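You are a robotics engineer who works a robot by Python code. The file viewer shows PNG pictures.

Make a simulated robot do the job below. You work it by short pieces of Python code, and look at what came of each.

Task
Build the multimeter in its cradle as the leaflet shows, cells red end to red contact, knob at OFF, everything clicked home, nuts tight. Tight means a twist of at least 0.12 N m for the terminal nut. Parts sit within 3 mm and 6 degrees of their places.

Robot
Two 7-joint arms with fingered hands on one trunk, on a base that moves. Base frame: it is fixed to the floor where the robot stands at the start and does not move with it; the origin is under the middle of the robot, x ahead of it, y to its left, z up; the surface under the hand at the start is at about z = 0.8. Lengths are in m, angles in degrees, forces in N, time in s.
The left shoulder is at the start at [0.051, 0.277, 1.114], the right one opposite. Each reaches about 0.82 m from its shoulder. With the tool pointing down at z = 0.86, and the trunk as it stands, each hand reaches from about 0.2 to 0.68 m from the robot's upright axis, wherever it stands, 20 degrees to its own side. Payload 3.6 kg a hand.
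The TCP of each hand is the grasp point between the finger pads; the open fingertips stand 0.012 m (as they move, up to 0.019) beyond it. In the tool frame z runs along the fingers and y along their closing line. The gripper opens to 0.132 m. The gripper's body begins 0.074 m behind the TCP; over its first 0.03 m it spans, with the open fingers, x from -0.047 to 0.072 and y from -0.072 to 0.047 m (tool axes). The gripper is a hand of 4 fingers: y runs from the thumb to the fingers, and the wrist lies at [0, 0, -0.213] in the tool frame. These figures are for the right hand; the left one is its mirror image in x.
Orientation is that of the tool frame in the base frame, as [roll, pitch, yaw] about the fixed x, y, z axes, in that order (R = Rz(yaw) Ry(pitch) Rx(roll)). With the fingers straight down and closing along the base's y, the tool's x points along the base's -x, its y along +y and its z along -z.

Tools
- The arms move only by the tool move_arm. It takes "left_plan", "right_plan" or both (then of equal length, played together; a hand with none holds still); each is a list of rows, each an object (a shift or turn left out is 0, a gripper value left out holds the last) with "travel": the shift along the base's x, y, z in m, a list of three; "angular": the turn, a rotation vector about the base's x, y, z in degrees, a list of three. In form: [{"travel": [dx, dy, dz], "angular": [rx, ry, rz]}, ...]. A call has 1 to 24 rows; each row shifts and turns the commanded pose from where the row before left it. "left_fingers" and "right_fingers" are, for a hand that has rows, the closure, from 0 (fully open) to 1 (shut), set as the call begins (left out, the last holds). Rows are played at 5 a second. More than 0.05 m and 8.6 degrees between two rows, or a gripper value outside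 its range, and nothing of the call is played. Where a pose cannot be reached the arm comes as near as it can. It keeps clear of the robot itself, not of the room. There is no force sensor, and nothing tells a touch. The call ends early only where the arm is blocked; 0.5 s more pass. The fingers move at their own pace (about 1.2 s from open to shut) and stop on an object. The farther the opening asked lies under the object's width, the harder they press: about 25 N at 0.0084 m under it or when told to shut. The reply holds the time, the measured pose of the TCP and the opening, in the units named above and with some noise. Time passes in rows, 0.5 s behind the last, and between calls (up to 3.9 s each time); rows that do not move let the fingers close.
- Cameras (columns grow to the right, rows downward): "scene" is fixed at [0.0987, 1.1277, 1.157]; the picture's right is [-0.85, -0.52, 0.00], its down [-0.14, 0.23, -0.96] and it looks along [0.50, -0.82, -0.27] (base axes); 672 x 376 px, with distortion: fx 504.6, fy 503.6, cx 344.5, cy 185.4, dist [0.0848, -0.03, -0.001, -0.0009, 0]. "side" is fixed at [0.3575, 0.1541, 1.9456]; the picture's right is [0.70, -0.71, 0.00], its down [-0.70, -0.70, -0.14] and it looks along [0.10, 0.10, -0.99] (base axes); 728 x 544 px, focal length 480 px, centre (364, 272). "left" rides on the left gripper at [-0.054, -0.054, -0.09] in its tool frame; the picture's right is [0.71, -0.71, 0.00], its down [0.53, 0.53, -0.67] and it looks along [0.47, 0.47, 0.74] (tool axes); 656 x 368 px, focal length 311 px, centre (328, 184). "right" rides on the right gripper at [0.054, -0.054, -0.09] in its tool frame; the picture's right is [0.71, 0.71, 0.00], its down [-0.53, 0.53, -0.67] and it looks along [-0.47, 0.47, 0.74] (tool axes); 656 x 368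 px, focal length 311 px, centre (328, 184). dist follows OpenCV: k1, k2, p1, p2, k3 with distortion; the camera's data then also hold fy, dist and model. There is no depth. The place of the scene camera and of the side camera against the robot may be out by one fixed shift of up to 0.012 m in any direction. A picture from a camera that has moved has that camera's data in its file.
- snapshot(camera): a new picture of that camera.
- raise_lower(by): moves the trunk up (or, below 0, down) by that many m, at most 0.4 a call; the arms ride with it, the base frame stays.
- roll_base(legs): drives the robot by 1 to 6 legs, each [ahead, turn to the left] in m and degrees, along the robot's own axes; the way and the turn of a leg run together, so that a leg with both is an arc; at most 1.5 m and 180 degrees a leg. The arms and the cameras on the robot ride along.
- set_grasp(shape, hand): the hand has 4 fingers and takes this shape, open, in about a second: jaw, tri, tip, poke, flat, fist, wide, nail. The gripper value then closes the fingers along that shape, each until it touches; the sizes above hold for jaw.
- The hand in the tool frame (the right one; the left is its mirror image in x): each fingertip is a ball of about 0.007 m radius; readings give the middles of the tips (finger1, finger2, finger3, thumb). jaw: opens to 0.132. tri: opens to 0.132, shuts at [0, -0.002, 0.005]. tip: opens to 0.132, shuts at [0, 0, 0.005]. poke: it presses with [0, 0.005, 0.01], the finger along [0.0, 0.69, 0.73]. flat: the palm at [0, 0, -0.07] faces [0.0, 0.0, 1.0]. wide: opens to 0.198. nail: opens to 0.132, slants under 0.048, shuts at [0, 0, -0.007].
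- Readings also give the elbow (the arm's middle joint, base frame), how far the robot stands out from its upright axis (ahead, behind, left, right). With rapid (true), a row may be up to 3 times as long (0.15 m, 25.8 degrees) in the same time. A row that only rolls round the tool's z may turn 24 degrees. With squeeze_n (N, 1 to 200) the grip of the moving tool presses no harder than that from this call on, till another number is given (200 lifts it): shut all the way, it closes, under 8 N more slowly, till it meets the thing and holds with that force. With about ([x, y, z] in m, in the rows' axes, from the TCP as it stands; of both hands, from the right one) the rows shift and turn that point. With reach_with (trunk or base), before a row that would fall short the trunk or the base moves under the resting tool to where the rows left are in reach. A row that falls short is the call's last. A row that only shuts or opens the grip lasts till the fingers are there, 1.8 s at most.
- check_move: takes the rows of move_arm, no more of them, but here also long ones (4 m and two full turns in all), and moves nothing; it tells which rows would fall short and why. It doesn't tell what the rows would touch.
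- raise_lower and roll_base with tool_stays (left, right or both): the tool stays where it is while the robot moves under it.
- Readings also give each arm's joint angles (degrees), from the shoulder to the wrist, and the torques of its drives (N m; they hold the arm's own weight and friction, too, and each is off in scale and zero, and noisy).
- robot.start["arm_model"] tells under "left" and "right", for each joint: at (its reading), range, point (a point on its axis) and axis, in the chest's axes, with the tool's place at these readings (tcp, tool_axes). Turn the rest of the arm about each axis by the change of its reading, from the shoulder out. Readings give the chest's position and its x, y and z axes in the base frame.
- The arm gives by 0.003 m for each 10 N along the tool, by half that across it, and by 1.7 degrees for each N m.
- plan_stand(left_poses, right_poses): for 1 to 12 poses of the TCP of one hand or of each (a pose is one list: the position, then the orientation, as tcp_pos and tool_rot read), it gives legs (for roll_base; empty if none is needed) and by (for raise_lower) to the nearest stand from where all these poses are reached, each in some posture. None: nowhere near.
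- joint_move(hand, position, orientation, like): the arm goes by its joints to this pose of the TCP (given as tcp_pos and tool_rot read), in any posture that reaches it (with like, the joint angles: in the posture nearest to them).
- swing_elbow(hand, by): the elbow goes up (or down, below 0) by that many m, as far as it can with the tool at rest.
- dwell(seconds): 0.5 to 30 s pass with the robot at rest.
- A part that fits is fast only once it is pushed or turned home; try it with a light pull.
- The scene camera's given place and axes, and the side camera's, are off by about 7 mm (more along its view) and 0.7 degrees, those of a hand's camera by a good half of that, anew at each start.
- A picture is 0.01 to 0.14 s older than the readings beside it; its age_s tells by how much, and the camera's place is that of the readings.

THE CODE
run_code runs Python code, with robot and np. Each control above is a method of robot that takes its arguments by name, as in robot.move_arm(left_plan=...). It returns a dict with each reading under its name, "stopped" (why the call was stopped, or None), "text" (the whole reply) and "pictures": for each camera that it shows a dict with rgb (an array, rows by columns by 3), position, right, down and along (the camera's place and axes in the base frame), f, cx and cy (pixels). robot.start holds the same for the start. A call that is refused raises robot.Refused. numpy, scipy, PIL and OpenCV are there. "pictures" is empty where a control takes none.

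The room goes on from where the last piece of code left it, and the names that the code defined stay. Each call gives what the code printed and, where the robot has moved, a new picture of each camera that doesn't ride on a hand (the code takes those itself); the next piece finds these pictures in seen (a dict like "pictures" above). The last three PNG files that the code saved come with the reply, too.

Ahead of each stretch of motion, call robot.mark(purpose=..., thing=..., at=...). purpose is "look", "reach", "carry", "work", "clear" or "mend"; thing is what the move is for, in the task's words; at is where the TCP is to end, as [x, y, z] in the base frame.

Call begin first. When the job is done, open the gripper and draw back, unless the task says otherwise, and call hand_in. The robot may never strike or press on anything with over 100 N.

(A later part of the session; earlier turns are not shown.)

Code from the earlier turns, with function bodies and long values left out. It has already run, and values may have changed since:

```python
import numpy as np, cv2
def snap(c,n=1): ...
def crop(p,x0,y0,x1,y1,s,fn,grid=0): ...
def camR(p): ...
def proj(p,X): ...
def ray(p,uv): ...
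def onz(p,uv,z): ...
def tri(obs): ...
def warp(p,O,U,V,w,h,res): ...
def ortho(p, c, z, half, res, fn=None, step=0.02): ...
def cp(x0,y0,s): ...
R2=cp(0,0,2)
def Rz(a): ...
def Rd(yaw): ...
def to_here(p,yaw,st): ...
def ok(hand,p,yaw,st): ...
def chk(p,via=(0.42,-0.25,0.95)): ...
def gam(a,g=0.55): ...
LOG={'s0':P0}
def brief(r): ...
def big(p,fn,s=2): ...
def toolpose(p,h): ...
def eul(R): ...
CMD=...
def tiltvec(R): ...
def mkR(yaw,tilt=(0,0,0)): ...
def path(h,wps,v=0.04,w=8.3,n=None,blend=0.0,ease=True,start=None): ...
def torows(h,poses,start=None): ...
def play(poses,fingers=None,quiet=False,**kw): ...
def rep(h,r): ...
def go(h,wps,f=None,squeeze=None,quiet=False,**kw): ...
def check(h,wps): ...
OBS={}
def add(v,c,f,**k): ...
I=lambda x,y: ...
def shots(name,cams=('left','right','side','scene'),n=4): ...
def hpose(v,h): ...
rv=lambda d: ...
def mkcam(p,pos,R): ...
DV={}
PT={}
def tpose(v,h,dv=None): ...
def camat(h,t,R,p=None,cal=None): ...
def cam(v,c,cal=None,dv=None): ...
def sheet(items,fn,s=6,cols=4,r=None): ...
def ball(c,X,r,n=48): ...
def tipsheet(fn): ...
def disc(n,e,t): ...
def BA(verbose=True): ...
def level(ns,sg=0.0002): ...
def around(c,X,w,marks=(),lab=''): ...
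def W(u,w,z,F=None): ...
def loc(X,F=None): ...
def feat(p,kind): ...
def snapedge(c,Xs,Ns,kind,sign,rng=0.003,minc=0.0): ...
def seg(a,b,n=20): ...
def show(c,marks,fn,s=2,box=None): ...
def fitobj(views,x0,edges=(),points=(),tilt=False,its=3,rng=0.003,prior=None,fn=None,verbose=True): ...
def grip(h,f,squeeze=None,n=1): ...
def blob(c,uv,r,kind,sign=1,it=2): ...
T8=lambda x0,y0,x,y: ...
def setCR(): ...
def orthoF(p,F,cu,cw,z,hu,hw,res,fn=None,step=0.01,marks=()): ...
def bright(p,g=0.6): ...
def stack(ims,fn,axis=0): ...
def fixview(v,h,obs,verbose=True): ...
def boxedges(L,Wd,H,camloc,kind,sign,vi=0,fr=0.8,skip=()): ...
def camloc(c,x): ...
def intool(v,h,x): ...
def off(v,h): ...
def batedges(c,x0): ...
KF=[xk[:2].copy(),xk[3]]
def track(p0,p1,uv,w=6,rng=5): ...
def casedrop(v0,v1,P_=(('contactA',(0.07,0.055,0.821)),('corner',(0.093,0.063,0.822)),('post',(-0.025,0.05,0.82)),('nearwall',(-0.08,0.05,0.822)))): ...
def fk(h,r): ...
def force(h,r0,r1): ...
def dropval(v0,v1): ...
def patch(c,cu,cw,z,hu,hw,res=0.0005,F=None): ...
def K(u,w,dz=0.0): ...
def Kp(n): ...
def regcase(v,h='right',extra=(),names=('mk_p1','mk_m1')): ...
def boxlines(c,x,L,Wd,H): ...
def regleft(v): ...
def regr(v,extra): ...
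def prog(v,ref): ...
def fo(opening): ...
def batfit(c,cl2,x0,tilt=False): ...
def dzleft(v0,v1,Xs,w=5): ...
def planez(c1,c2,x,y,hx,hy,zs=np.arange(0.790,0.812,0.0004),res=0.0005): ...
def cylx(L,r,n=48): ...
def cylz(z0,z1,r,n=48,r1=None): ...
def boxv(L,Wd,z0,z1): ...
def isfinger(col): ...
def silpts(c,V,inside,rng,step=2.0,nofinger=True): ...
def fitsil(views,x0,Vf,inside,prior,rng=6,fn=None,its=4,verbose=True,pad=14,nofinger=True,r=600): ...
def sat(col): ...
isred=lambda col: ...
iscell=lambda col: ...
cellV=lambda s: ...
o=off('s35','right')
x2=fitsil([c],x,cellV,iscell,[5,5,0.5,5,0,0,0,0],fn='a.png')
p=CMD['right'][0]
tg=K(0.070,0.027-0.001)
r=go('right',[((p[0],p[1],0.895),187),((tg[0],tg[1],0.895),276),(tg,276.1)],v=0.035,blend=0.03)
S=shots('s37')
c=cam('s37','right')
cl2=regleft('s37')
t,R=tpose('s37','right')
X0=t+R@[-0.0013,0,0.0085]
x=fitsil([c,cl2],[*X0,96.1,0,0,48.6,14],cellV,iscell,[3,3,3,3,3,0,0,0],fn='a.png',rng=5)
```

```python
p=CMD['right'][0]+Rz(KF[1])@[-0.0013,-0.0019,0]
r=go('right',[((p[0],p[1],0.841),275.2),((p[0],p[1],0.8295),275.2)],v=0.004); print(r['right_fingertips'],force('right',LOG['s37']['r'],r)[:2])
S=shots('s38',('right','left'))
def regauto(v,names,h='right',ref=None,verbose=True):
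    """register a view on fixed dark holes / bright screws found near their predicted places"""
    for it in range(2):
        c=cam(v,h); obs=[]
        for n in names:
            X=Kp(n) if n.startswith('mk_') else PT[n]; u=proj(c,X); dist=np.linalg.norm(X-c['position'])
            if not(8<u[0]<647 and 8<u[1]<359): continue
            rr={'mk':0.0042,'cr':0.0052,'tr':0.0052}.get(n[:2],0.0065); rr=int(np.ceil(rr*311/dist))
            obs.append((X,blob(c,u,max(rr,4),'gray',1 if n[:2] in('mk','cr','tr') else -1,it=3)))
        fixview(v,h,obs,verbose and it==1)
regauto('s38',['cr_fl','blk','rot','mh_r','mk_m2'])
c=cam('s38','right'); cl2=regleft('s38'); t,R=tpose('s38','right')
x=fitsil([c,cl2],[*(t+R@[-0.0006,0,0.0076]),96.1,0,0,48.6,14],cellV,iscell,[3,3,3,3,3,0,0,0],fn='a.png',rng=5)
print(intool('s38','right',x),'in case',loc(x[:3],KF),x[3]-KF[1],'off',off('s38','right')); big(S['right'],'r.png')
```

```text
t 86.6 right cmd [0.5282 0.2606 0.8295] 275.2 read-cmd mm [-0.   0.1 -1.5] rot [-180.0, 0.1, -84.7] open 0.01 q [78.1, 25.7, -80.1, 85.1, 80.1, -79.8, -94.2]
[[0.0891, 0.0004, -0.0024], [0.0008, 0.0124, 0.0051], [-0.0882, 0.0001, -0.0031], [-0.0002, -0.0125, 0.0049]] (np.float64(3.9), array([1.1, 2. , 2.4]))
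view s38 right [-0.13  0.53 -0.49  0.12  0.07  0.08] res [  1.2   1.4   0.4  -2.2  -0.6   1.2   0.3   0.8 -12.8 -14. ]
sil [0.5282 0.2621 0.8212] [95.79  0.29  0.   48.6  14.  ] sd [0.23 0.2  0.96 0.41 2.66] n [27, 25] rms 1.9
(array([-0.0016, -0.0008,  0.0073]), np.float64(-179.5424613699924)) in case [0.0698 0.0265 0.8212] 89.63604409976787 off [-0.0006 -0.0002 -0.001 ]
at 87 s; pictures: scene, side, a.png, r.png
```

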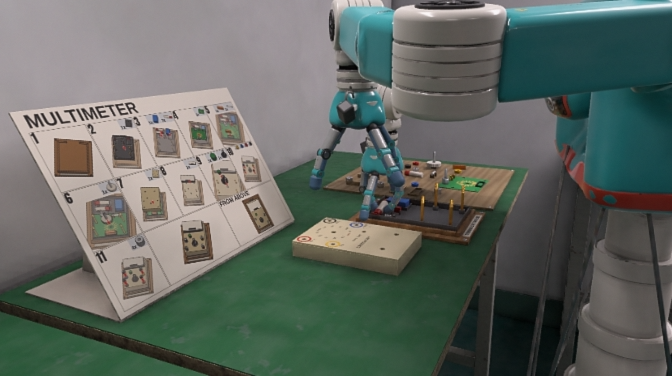

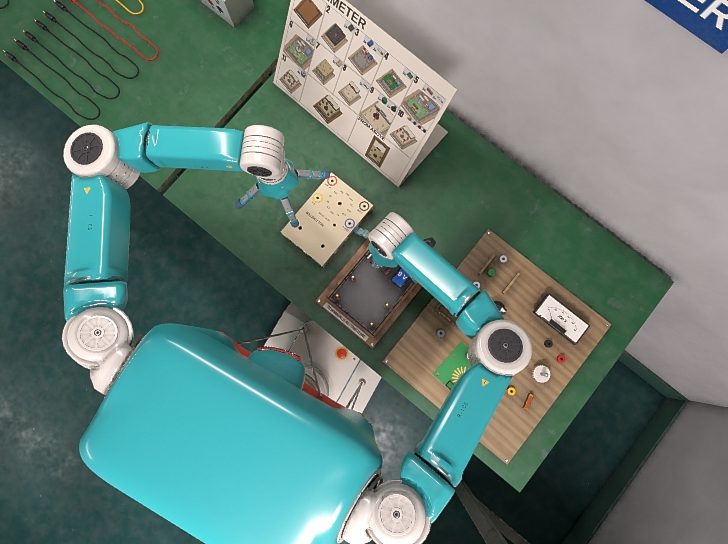

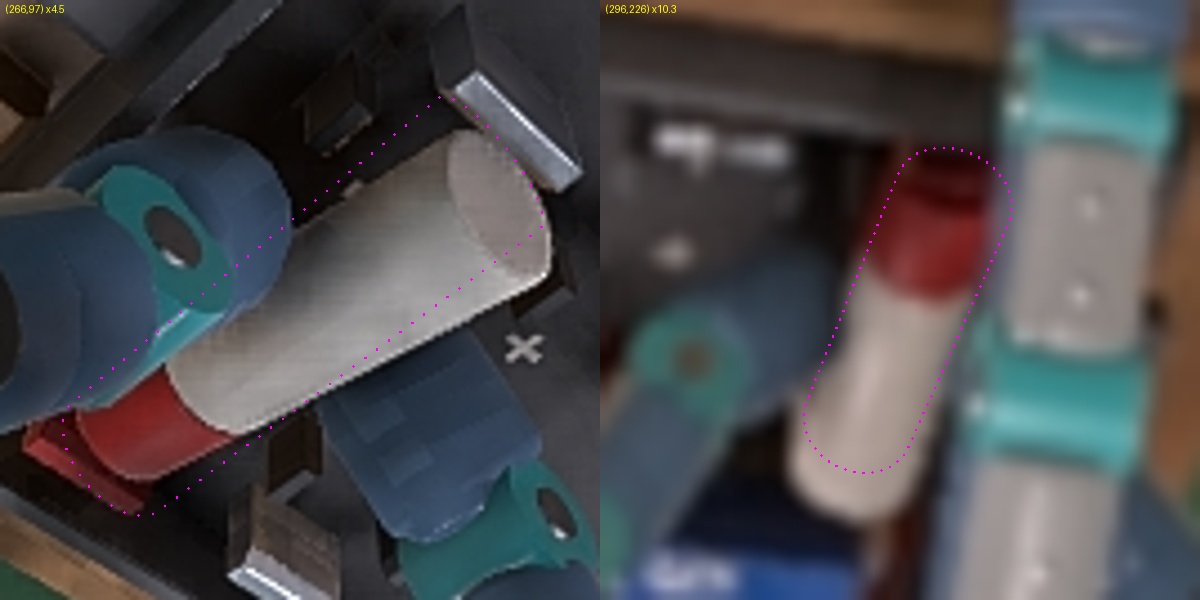

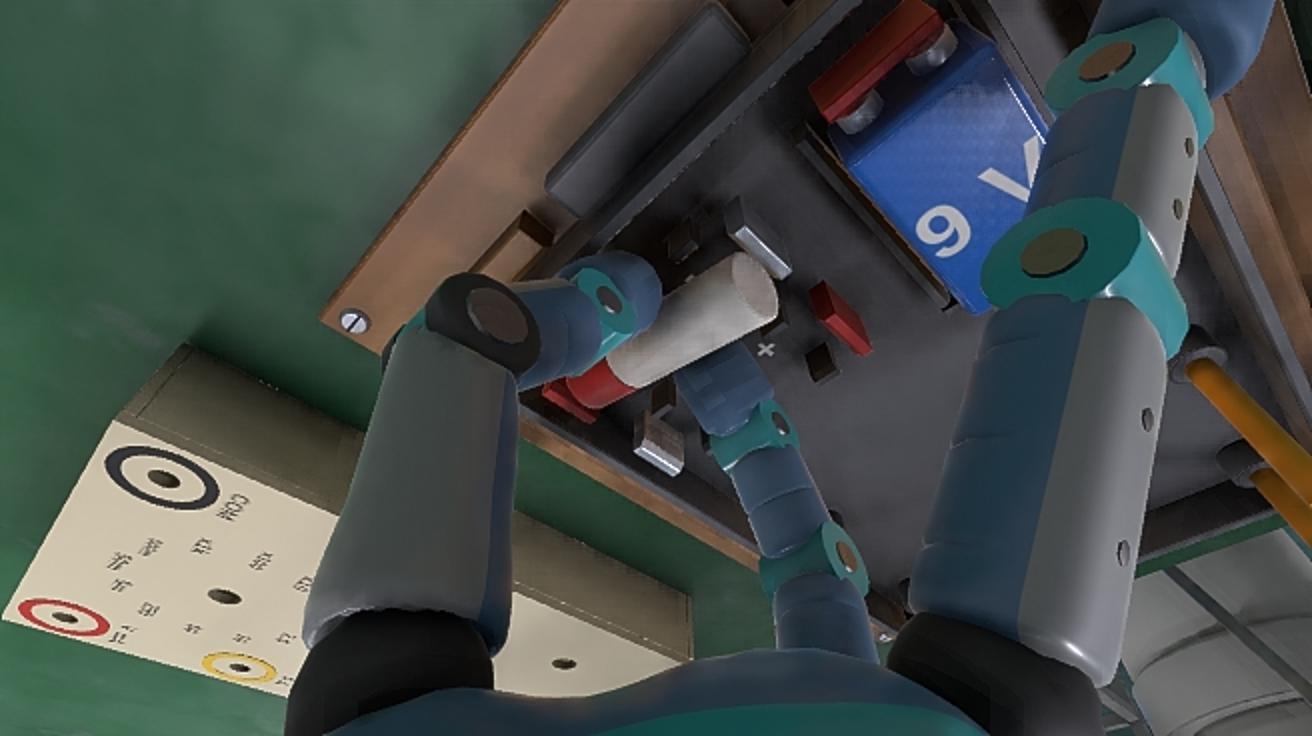

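```python
def regman(v,obs,h='right'):
    fixview(v,h,[((Kp(n) if n.startswith('mk_') or n.startswith('post_') else n),R2(*u)) for n,u in obs.items()])
regman('s38',dict(cr_fl=(352.5,321),blk=(163,479),rot=(223,596),red=(65,617),yel=(238,667),mh_r=(565,663),mk_p1=(766,349)))
c=cam('s38','right'); t,R=tpose('s38','right')
x=fitsil([c,cl2],[*(t+R@[0,0,0.0072]),96.1,-8,0,48.6,14],cellV,iscell,[3,3,3,3,8,0,0,0],rng=6)
print(intool('s38','right',x),'in case',loc(x[:3],KF),x[3]-KF[1],'off',off('s38','right'))
Rr=rv([x[4],0,0])@Rz(x[3]); print('ends',loc(x[:3]+Rr@[-.0243,0,0],KF),loc(x[:3]+Rr@[.0243,0,0],KF))
tt=np.linspace(0,2*np.pi,40); ring=lambda s:np.c_[np.full(40,s*.0243),.007*np.cos(tt),.007*np.sin(tt)]@Rr.T+x[:3]
M=[proj(c,ring(-1)),proj(c,ring(1))]+[proj(c,seg(K(.063,w,z),K(.077,w,z),12)) for w,z in[(0.001,-.012),(-0.003,-.012),(-0.003,0),(0.053,-.012),(0.057,0)]]
sheet([(bright(c),(262,85,412,235),M,''),(bright(cam('s37','right')),(325,70,415,160),[proj(cam('s37','right'),seg(K(.063,w,z),K(.077,w,z),12)) for w,z in[(0.001,-.012),(-0.003,-.012),(-0.003,0)]],'')],'a.png',r=800)
```

```text
view s38 right [-0.62  0.62  0.21  0.1   0.    0.02] res [ 1.   0.3 -0.4 -0.2  0.3  0.3 -0.4  0.1  0.7  0.1 -0.5  0.2 -0.4 -0.5]
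sil [0.5282 0.2587 0.8222] [ 96.58 -10.33   0.    48.6   14.  ] sd [0.26 0.14 0.31 0.67 0.85] n [33, 36] rms 1.43
(array([ 0.002 , -0.0009,  0.0071]), np.float64(-178.6935046130526)) in case [0.0694 0.023  0.8222] 90.43149214695865 off [-0.0011 -0.0001 -0.0003]
ends [ 0.0696 -0.0009  0.8265] [0.0692 0.0469 0.8178]
at 87 s; pictures: a.png
```

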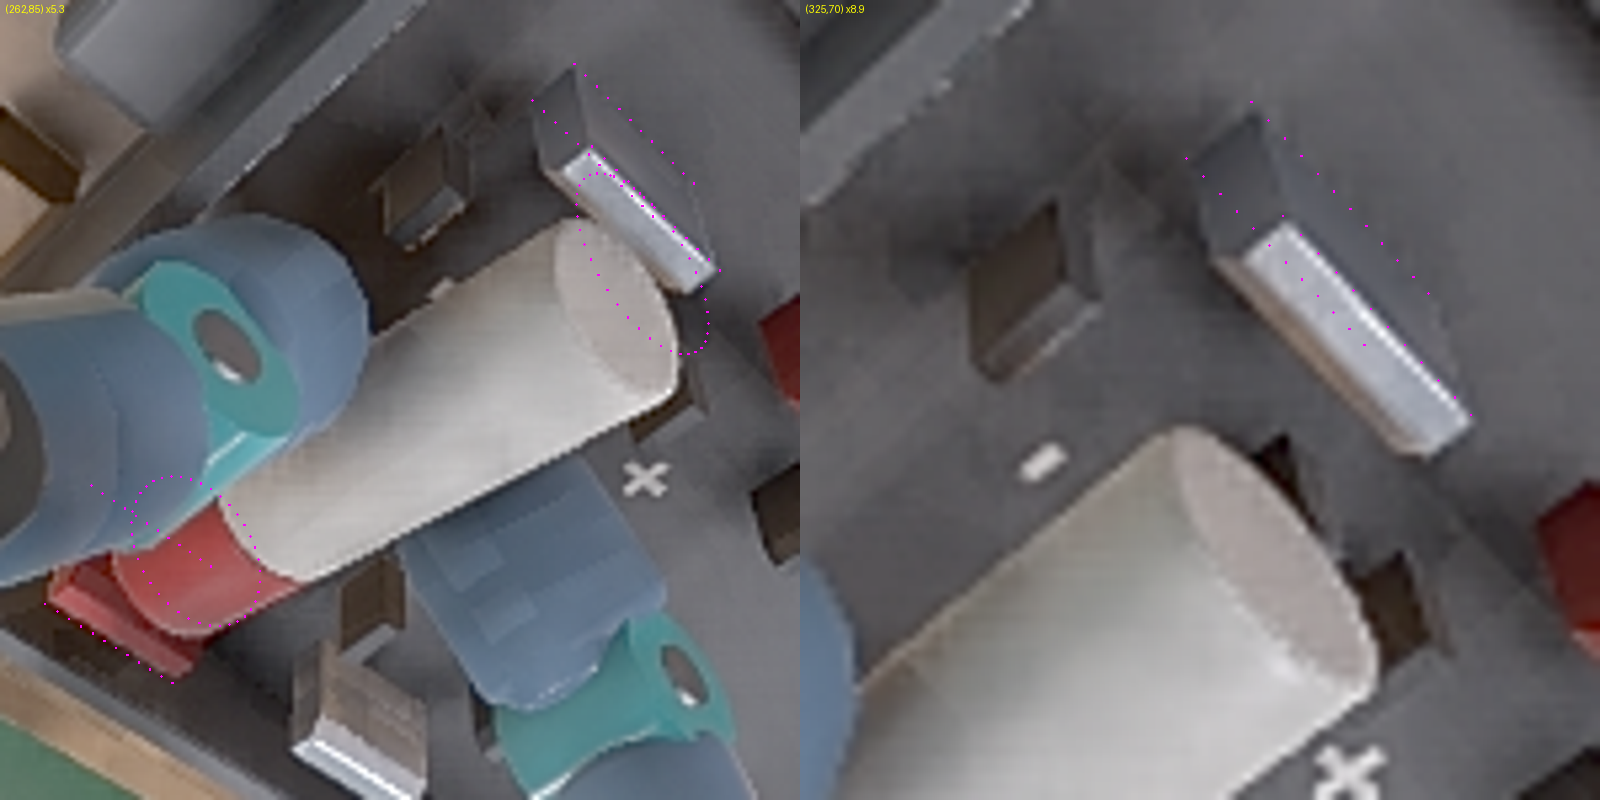

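```python
def onplane(c,uv,X,n):
    d=ray(c,uv); n=np.array(n,float); return c['position']+d*(((np.array(X)-c['position'])@n)/(d@n))
k=cp(262,85,800/150); uax=Rz(KF[1])[:,0]
for u_ in(0.069,0.070): print(loc(onplane(c,k(616,305),K(u_,0),uax),KF))
iscell=lambda col:isred(col)|((sat(col)<0.2)&(col.mean(-1)>85)&(col[...,0]>=col[...,2]+2))
x=fitsil([c,cl2],[*K(0.0695,0.0265,-0.001),96.1,-10,0,48.6,14],cellV,iscell,[3,3,3,3,8,0,0,0],rng=4,fn='a.png')
Rr=rv([x[4],0,0])@Rz(x[3]); print(loc(x[:3],KF),'ends',loc(x[:3]+Rr@[-.0243,0,0],KF),loc(x[:3]+Rr@[.0243,0,0],KF),intool('s38','right',x))
```

```text
[0.069  0.0023 0.8275]
[0.07   0.0017 0.8292]
sil [0.5279 0.2617 0.8225] [96.16 -9.84  0.   48.6  14.  ] sd [0.26 0.43 1.02 1.59 5.36] n [33, 39] rms 1.46
[0.0694 0.0261 0.8225] ends [0.0695 0.0021 0.8266] [0.0694 0.05   0.8183] (array([-0.0011, -0.0009,  0.0068]), np.float64(-179.11604651474505))
at 87 s; pictures: a.png
```

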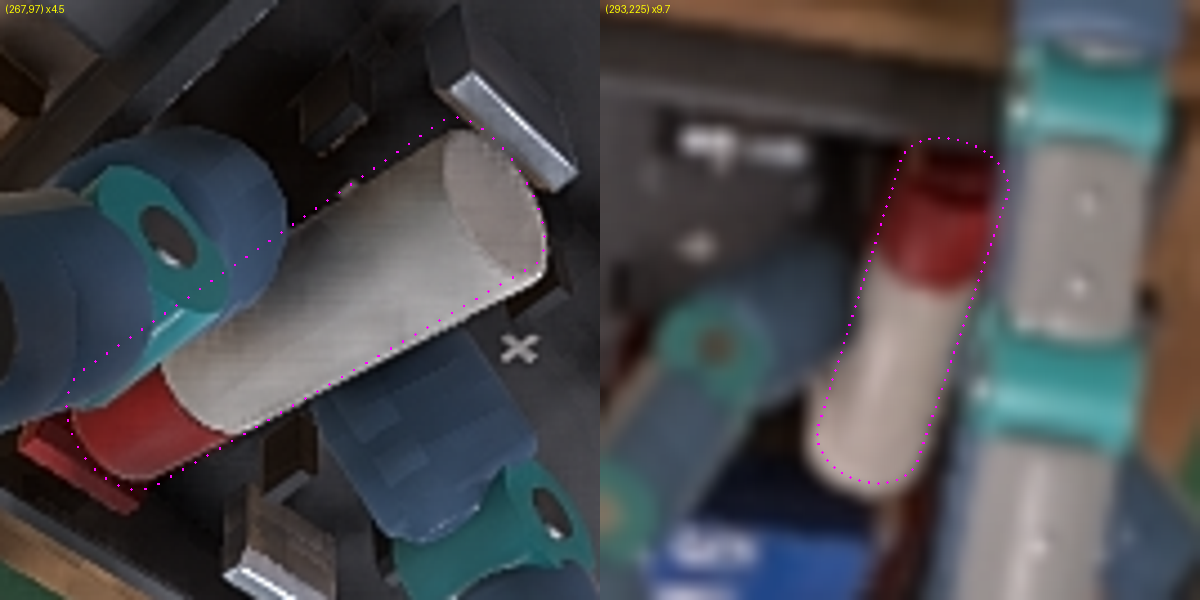

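```python
p=CMD['right'][0]+Rz(KF[1])@[0.0003,0.0012,0]
r=go('right',[(p,275.2)],v=0.002,quiet=True)
S=shots('s39',('right','left'))
r=play({'right':path('right',[((p[0],p[1],0.8305),275.2)],n=1)+path('right',[((p[0],p[1],0.846),275.2)],v=0.008,start=[np.r_[p[:2],0.8305],mkR(275.2),275.2])},{'right':fo(0.019)},squeeze_n=25); print(r['right_fingertips'])
S=shots('s40',('right','left'))
sheet([(bright(LOG[v]['right'],.75),(255,75,425,235),[],v) for v in('s39','s40')]+[(LOG[v]['left'],(280,215,365,295),[],v) for v in('s39','s40')],'a.png',r=680,cols=2)
```

```text
t 88.3 right cmd [0.5284 0.2619 0.846 ] 275.2 read-cmd mm [-0.1 -2.5  0. ] rot [-180.0, 0.0, -84.7] open 0.017 q [79.2, 26.6, -79.0, 86.3, 81.3, -81.2, -93.9]
[[0.0934, -0.0002, -0.0062], [0.0005, 0.016, 0.0057], [-0.0931, 0.0002, -0.0069], [-0.0003, -0.016, 0.0058]]
at 88 s; pictures: scene, side, a.png
```

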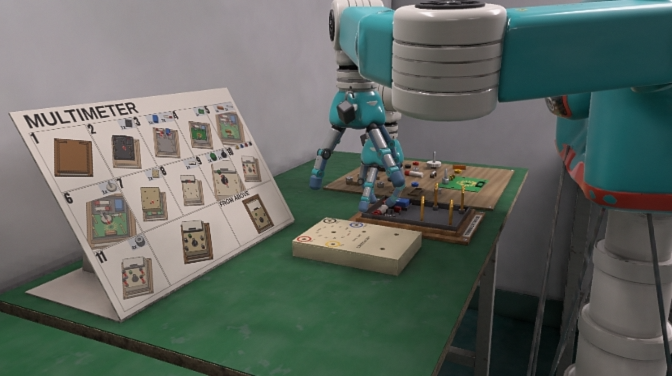

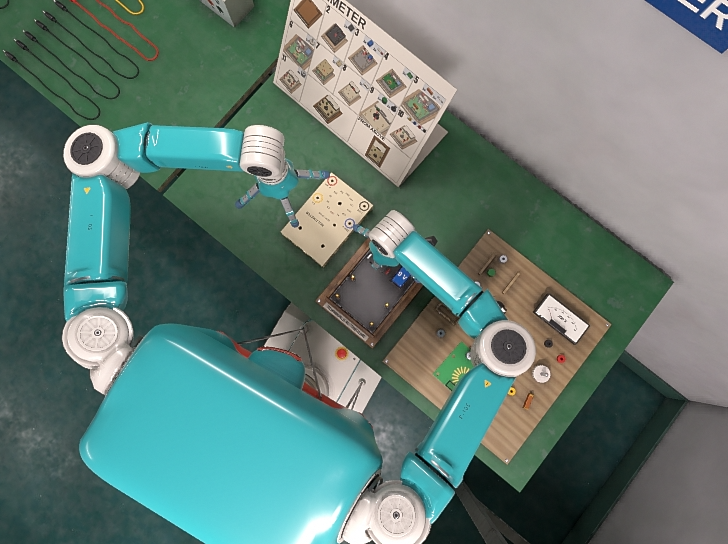

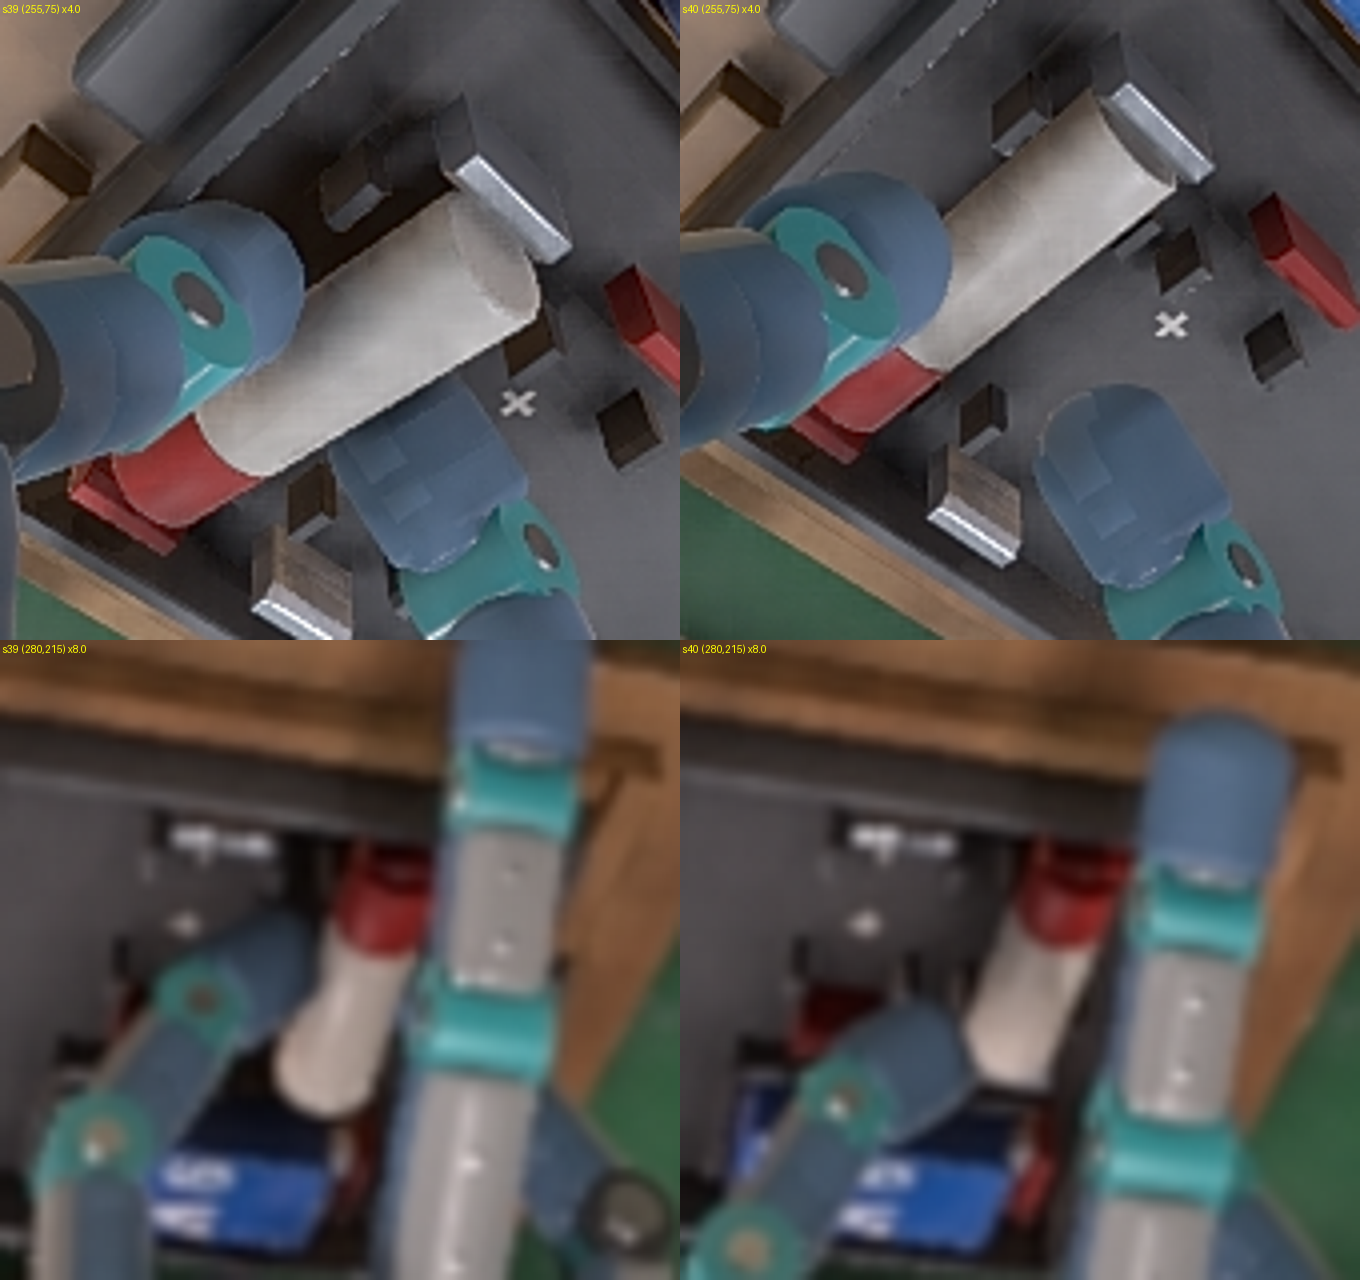

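```python
c=cam('s40','right'); cl2=regleft('s40')
def autoreg(v,ref,names,h='right',verbose=True):
    """register view v by warping local patches of the reference view (points on horizontal planes)"""
    cr=cam(ref,h) if isinstance(ref,str) else ref
    for it in range(2):
        c=cam(v,h); obs=[]; used=[]
        for n in names:
            X=(Kp(n) if n.startswith('mk_') else PT[n]) if isinstance(n,str) else np.array(n); u=proj(c,X); u0=proj(cr,X)
            if not(6<u[0]<649 and 6<u[1]<361 and 6<u0[0]<649 and 6<u0[1]<361): continue
            hw=0.0045 if isinstance(n,str) and n[:2] in('mk','cr','tr') else 0.007; res=0.0001; m=0.003
            a=warp(cr,X+[hw,hw,0],[0,-1,0],[-1,0,0],int(2*hw/res)+1,int(2*hw/res)+1,res).astype(np.float32).mean(2)
            b=warp(c,X+[hw+m,hw+m,0],[0,-1,0],[-1,0,0],int(round(2*(hw+m)/res))+1,int(round(2*(hw+m)/res))+1,res).astype(np.float32).mean(2)
            _,sc,_,l=cv2.minMaxLoc(cv2.matchTemplate(b,a,cv2.TM_CCOEFF_NORMED))
            if sc>0.75: obs.append((X,proj(c,X+[m-l[1]*res,m-l[0]*res,0]))); used.append(n if isinstance(n,str) else 'x')
        if obs: fixview(v,h,obs,verbose and it==1)
    if verbose: print(used)
regman('s37',dict(cr_fl=(389,283),blk=(205,431),rot=(251,552),red=(95,573),yel=(260,627),mh_r=(573,625),mk_p1=(773,314),mk_m2=(704,244)))
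autoreg('s40','s37',['cr_fl','blk','rot','red','yel','mh_r','mk_p1'])
c=cam('s40','right')
isw=lambda col:isred(col)|((col.mean(-1)>70)&(col[...,0]>=col[...,2]+3)&(sat(col)<0.3))
x=fitsil([c,cl2],[*K(0.070,0.0263,-0.005),96.1,0,0,48.6,14],cellV,isw,[1,1,3,1,3,0,0,0],rng=4,fn='a.png'); print(loc(x[:3],KF))
V=cellV(x[6:])[0]@(rv([x[4],0,0])@Rz(x[3])).T+x[:3]
sheet([(c,(270,80,400,200),[silpts(c,V,isw,3)[0]],'')],'b.png',s=6)
```

```text
view s37 right [ 0.2   0.14 -0.12  0.04 -0.03  0.04] res [ 0.4  0.2 -0.5 -0.   0.1  0.3  0.2  0.1 -0.  -0.  -0.1 -0.2 -0.2 -0.6  0.   0.1]
view s40 right [ 0.25 -0.34 -0.4  -0.01 -0.01 -0.02] res [ 0.   0.   0.  -0.   0.  -0.  -0.   0.  -0.1 -0.1  0.1 -0.1]
['cr_fl', 'blk', 'rot', 'red', 'yel', 'mh_r']
sil [0.5282 0.2616 0.8185] [97.28 -2.19  0.   48.6  14.  ] sd [0.34 0.45 0.33 0.47 1.35] n [45, 32] rms 0.89
[0.0697 0.026  0.8185]
at 88 s; pictures: a.png, b.png
```

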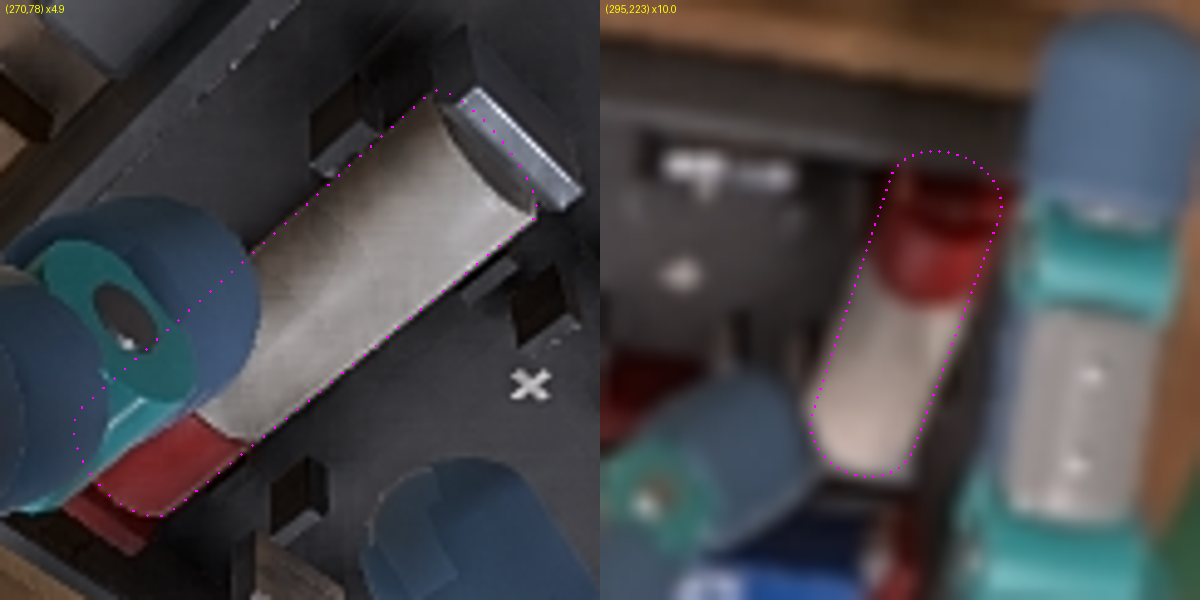

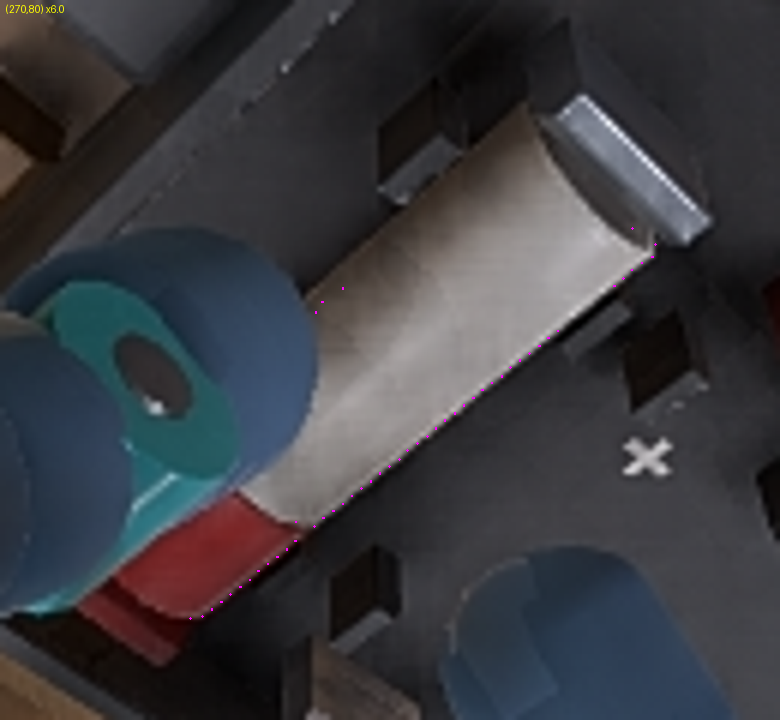

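```python
o=off('s40','right'); pp=K(0.070,0.020)-o
robot.mark(purpose='work',thing='cell',at=[float(pp[0]),float(pp[1]),0.835])
r=play({'right':path('right',[((pp[0],pp[1],0.841),276.1)],n=3)},{'right':1.0},squeeze_n=25)
S=shots('s41',('right','left'))
r=go('right',[((pp[0],pp[1],0.827),276.1)],v=0.003); print(r['right_fingertips'],force('right',LOG['s41']['r'],r)[:2])
S=shots('s42',('right','left'))
for v in('s41','s42'): autoreg(v,'s37',['cr_fl','blk','rot','red','yel','mh_r','mk_p1'],verbose=False); print(loc(tpose(v,'right')[0],KF))
def cmpview(vs,X,hw,fn,h='right',ref=None):
    """same world window of several views, each seen from its own camera, with the point marked"""
    sheet([around(bright(cam(v,h),.75),X,hw,[X],v) for v in vs],fn,r=520)
cmpview(['s40','s41','s42'],K(0.070,0.002,0.002),40,'a.png')
```

```text
t 89.4 right cmd [0.5296 0.2584 0.841 ] 276.1 read-cmd mm [-0.2 -1.7  0. ] rot [180.0, 0.2, -83.7] open 0.0001 q [78.7, 26.7, -79.3, 86.2, 81.0, -80.8, -95.3]
t 91.0 right cmd [0.5296 0.2584 0.827 ] 276.1 read-cmd mm [-1.  -1.7 10. ] rot [-179.8, 0.2, -83.6] open 0.0001 q [78.3, 26.4, -79.4, 85.6, 80.5, -80.4, -95.6]
[[0.0754, -0.0007, 0.0039], [0.0003, 0.0039, 0.005], [-0.0755, 0.0005, 0.0037], [0.0005, -0.0028, 0.0041]] (np.float64(23.7), array([-1.5, -4.8, 26.8]))
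[0.0695 0.0213 0.8405]
[0.0692 0.0222 0.8373]
at 91 s; pictures: scene, side, a.png
```

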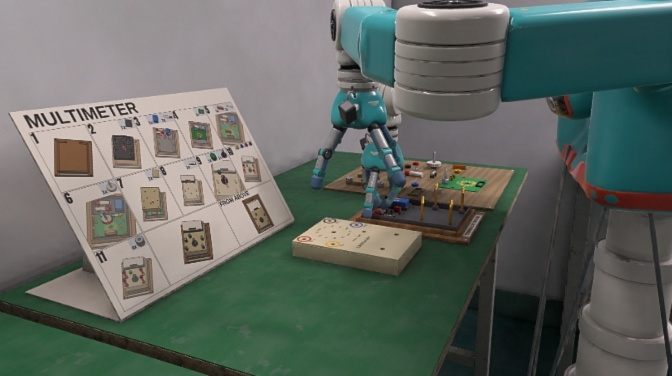

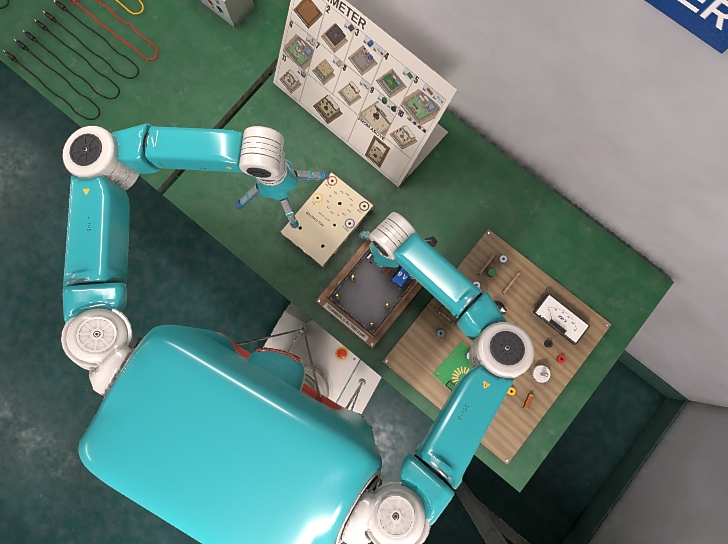

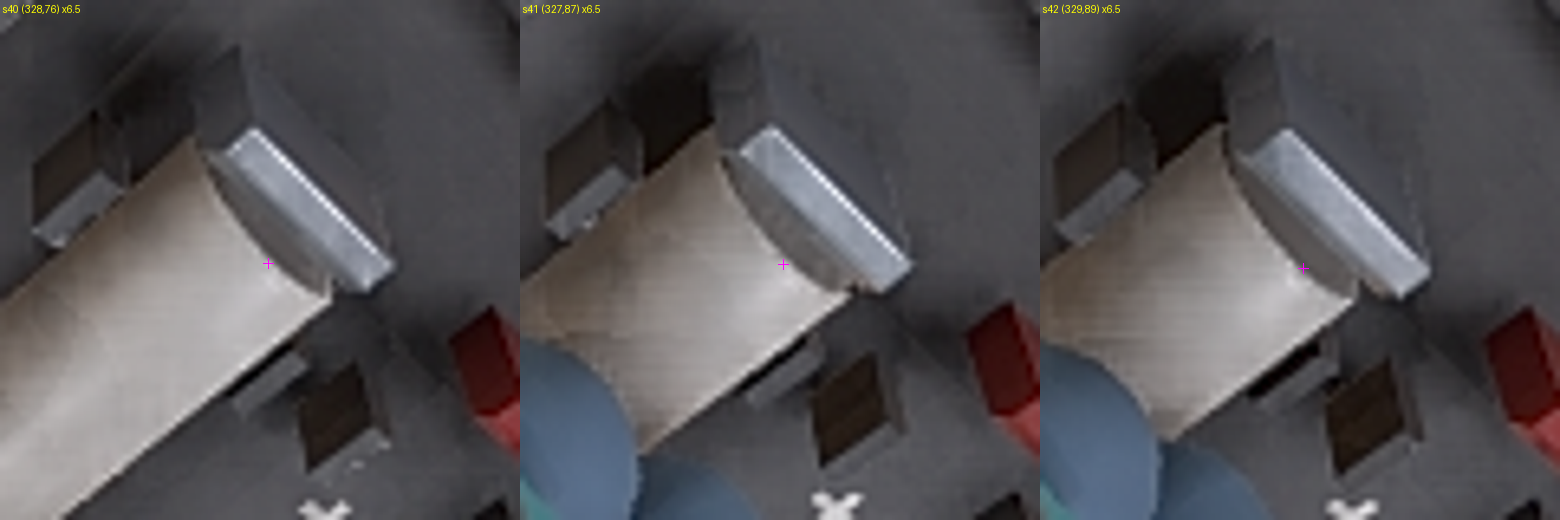

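```python
r=go('right',[((pp[0],pp[1],0.840),276.1)],v=0.012,quiet=True)
r=play({'right':[tuple(CMD['right'])]*3+path('right',[((pp[0],pp[1],0.829),276.1)],v=0.004)},{'right':fo(0.014)}); print(r['right_fingertips'])
r=grip('right',1.0,2.5)
S=shots('s43',('right','left'))
r=go('right',[((pp[0],pp[1],0.833),276.1)],v=0.002); print(r['right_fingertips'])
S=shots('s44',('right','left'))
for v in('s43','s44'): autoreg(v,'s37',['cr_fl','blk','rot','red','yel','mh_r','mk_p1'],verbose=False); print(loc(tpose(v,'right')[0],KF))
sheet([(bright(LOG[v]['right'],.75),(255,75,425,235),[],v) for v in('s43','s44')]+[(LOG[v]['left'],(280,215,365,295),[],v) for v in('s43','s44')],'a.png',r=600,cols=2)
```

```text
t 94.2 right cmd [0.5296 0.2584 0.829 ] 276.1 read-cmd mm [ 0.5 -1.3 -2. ] rot [179.8, 0.0, -83.7] open 0.014 q [77.6, 25.9, -79.7, 84.9, 79.9, -80.0, -95.8]
[[0.0963, 0.0, -0.0106], [0.0, 0.0137, 0.0059], [-0.0953, -0.0004, -0.0094], [-0.0003, -0.014, 0.0057]]
t 95.1 right cmd [0.5296 0.2584 0.829 ] 276.1 read-cmd mm [ 0.3 -1.4 -2.2] rot [179.8, 0.0, -83.7] open 0.0089 q [77.5, 25.9, -79.7, 85.0, 79.9, -80.0, -95.8]
tips [[0.0917, 0.0001, -0.0059], [-0.0002, 0.0108, 0.0057], [-0.0923, -0.0001, -0.0068], [-0.0004, -0.0125, 0.0045]]
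t 95.8 right cmd [0.5296 0.2584 0.833 ] 276.1 read-cmd mm [ 0.5 -2.5 -1.7] rot [179.9, 0.1, -83.7] open 0.0092 q [77.8, 26.3, -79.5, 85.5, 80.2, -80.3, -95.6]
[[0.0879, -0.0004, -0.003], [-0.0002, 0.0108, 0.0057], [-0.0886, 0.0007, -0.0036], [-0.0004, -0.0125, 0.0045]]
[0.0702 0.0218 0.8281]
[0.0701 0.0215 0.8322]
at 96 s; pictures: scene, side, a.png
```

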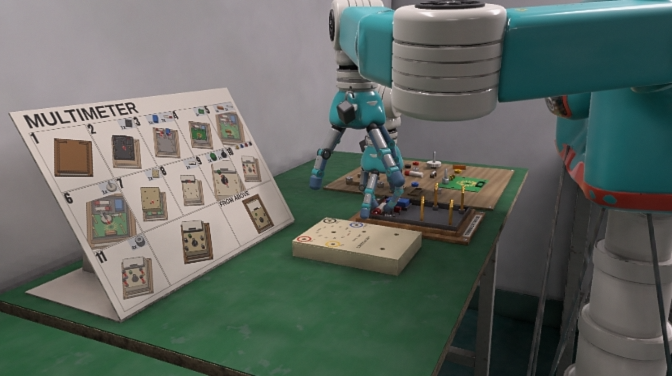

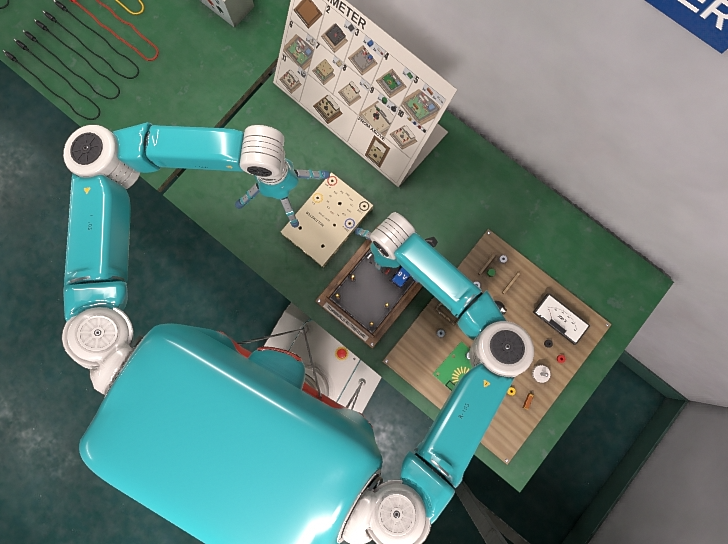

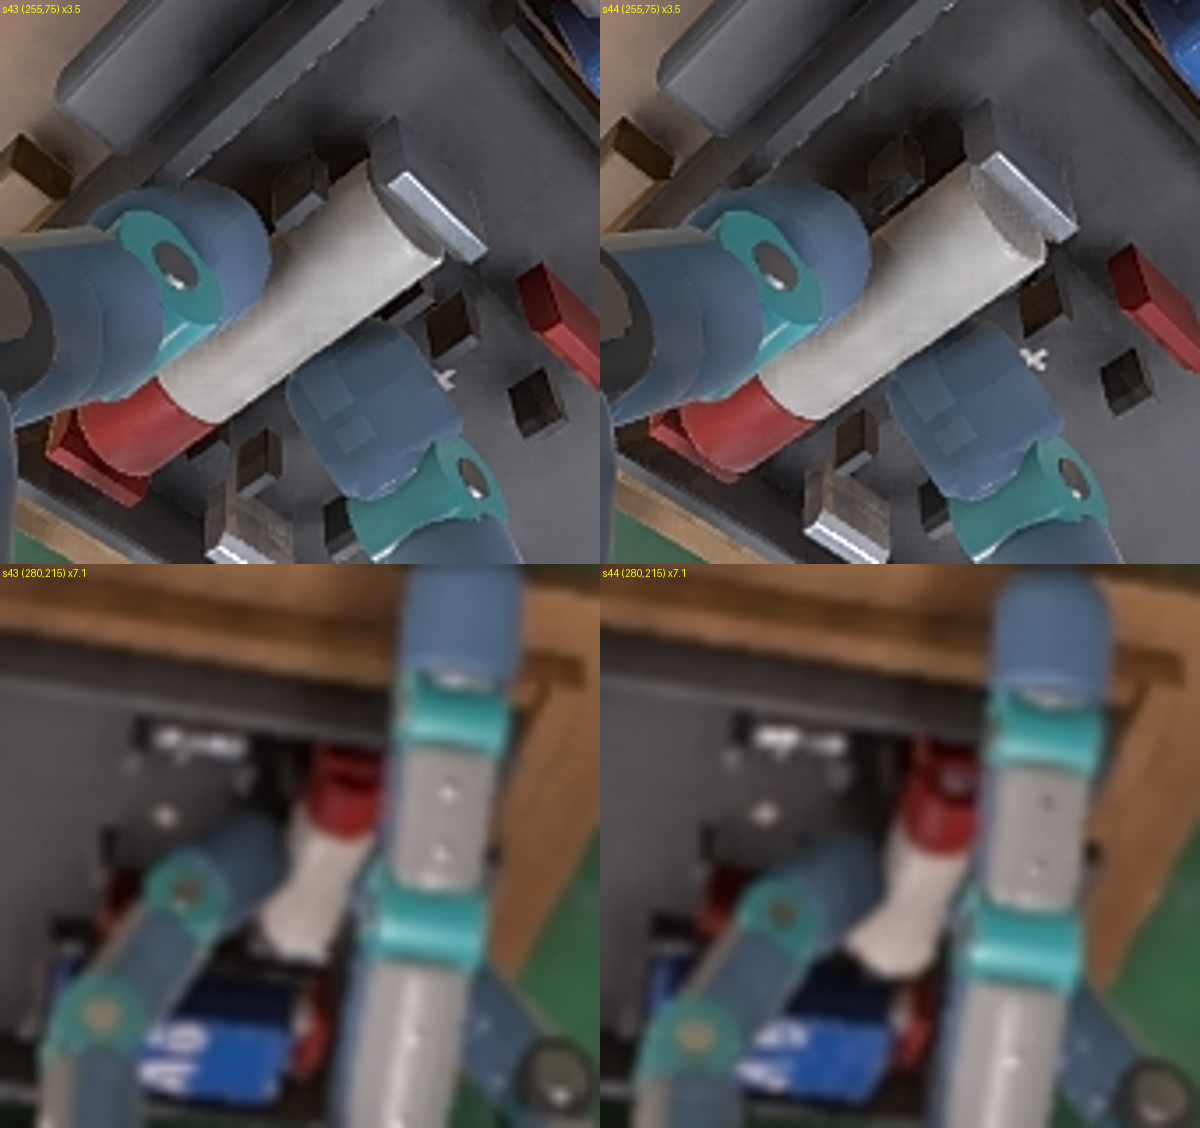

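```python
r=go('right',[((pp[0],pp[1],0.843),276.1)],v=0.005,f=1.0,squeeze=3); print(r['right_fingertips'])
S=shots('s45',('right','left')); autoreg('s45','s37',['cr_fl','blk','rot','red','yel','mh_r','mk_p1']); c=cam('s45','right'); cl2=regleft('s45'); t,R=tpose('s45','right')
x=fitsil([c,cl2],[*(t+R@[-0.0046,0,0.0105]),96.1,0,0,48.6,14],cellV,isw,[3,3,3,3,5,0,0,0],rng=4,fn='a.png'); print(loc(x[:3],KF),intool('s45','right',x))
```

```text
t 96.5 right cmd [0.5296 0.2584 0.843 ] 276.1 read-cmd mm [-0.3 -2.2 -0.5] rot [179.9, 0.0, -83.8] open 0.0092 q [78.6, 26.7, -78.8, 86.2, 80.9, -81.3, -95.3]
[[0.0865, 0.0004, -0.0024], [-0.0002, 0.0108, 0.0057], [-0.0876, -0.0003, -0.0034], [-0.0004, -0.0125, 0.0045]]
view s45 right [-0.11  0.08  0.12  0.02 -0.01  0.01] res [ 0.  -0.   0.  -0.  -0.1  0.   0.1  0.1 -0.1  0.1  0.  -0.2]
['cr_fl', 'blk', 'rot', 'red', 'yel', 'mh_r']
sil [0.5288 0.2615 0.832 ] [96.24 -0.46  0.   48.6  14.  ] sd [0.14 0.1  0.23 0.35 0.57] n [53, 24] rms 1.08
[0.0702 0.0258 0.832 ] (array([-0.0044, -0.0002,  0.011 ]), np.float64(-179.97773733284487))
at 97 s; pictures: scene, side, a.png
```

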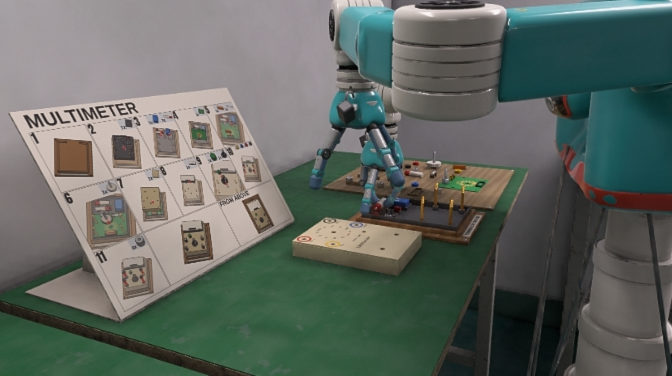

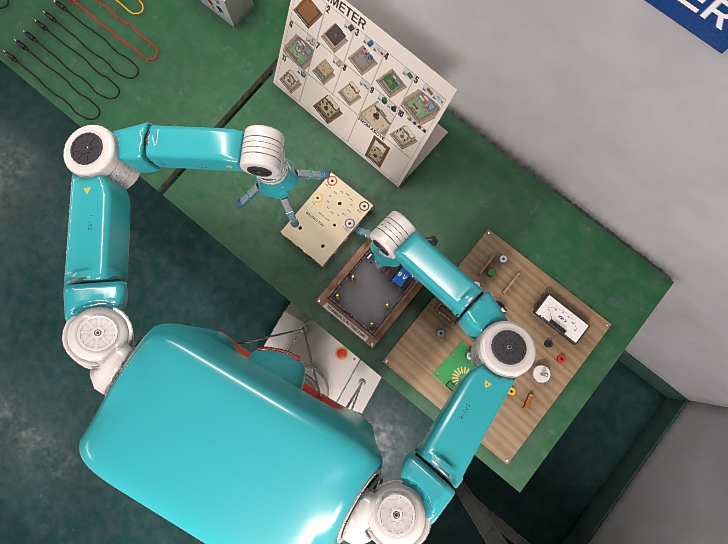

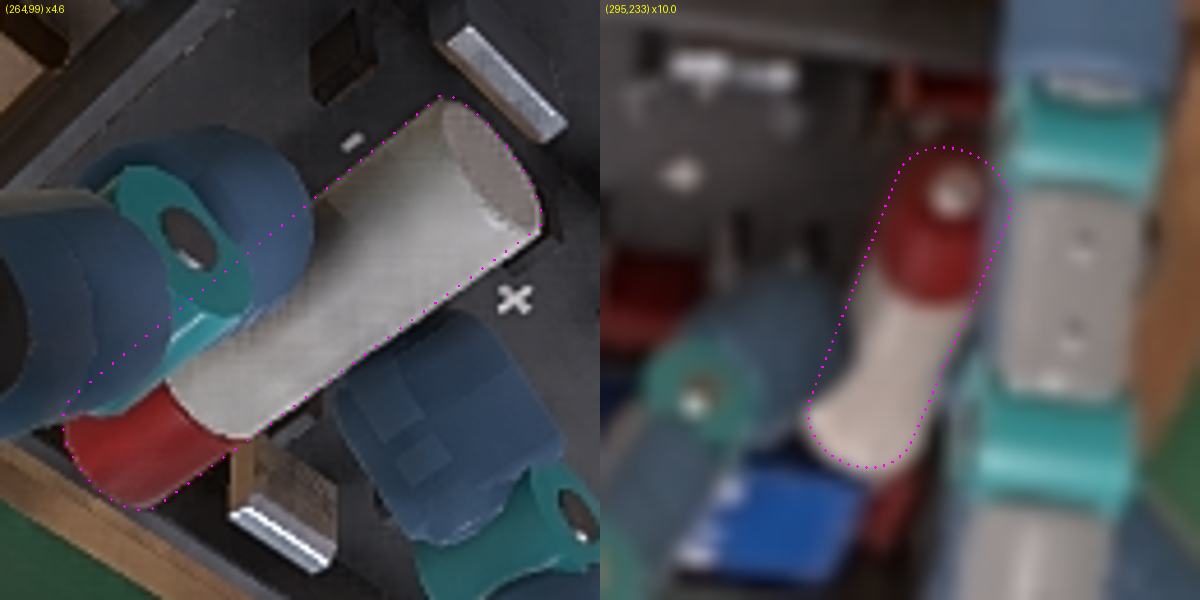

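```python
p=CMD['right'][0]+Rz(KF[1])@[-0.0001,0.0006,0]
r=go('right',[((p[0],p[1],0.8385),276.1),((p[0],p[1],0.8300),276.1)],v=0.003); print(force('right',LOG['s45']['r'],r)[:2])
S=shots('s46',('right','left'))
r=go('right',[((p[0],p[1],0.822),276.1)],v=0.003); print(force('right',LOG['s46']['r'],r)[:2],r['right_fingertips'])
S=shots('s47',('right','left'))
for v in('s46','s47'): autoreg(v,'s37',['cr_fl','blk','rot','red','yel','mh_r','mk_p1'],verbose=False); print(loc(tpose(v,'right')[0],KF))
sheet([(bright(LOG[v]['right'],.75),(255,75,425,235),[],v) for v in('s45','s46','s47')],'a.png',r=540,cols=3)
```

```text
t 98.0 right cmd [0.5294 0.2589 0.83  ] 276.1 read-cmd mm [-0.  -2.5 -0.6] rot [179.9, 0.0, -83.7] open 0.0092 q [77.6, 26.0, -79.5, 85.1, 79.9, -80.2, -95.7]
(np.float64(1.0), array([-0.2, -0.7,  1.5]))
t 99.0 right cmd [0.5294 0.2589 0.822 ] 276.1 read-cmd mm [ 0.3 -0.9  3.2] rot [-179.9, -0.1, -83.8] open 0.01 q [77.3, 25.5, -79.7, 84.5, 79.5, -80.1, -95.8]
(np.float64(9.3), array([ 0.5, -1.3,  9.7])) [[0.0873, -0.0001, -0.0031], [0.0, 0.0116, 0.0048], [-0.0876, -0.0003, -0.0034], [0.0006, -0.0106, 0.0045]]
[0.07  0.022 0.83 ]
[0.0701 0.0224 0.8263]
at 99 s; pictures: scene, side, a.png
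```

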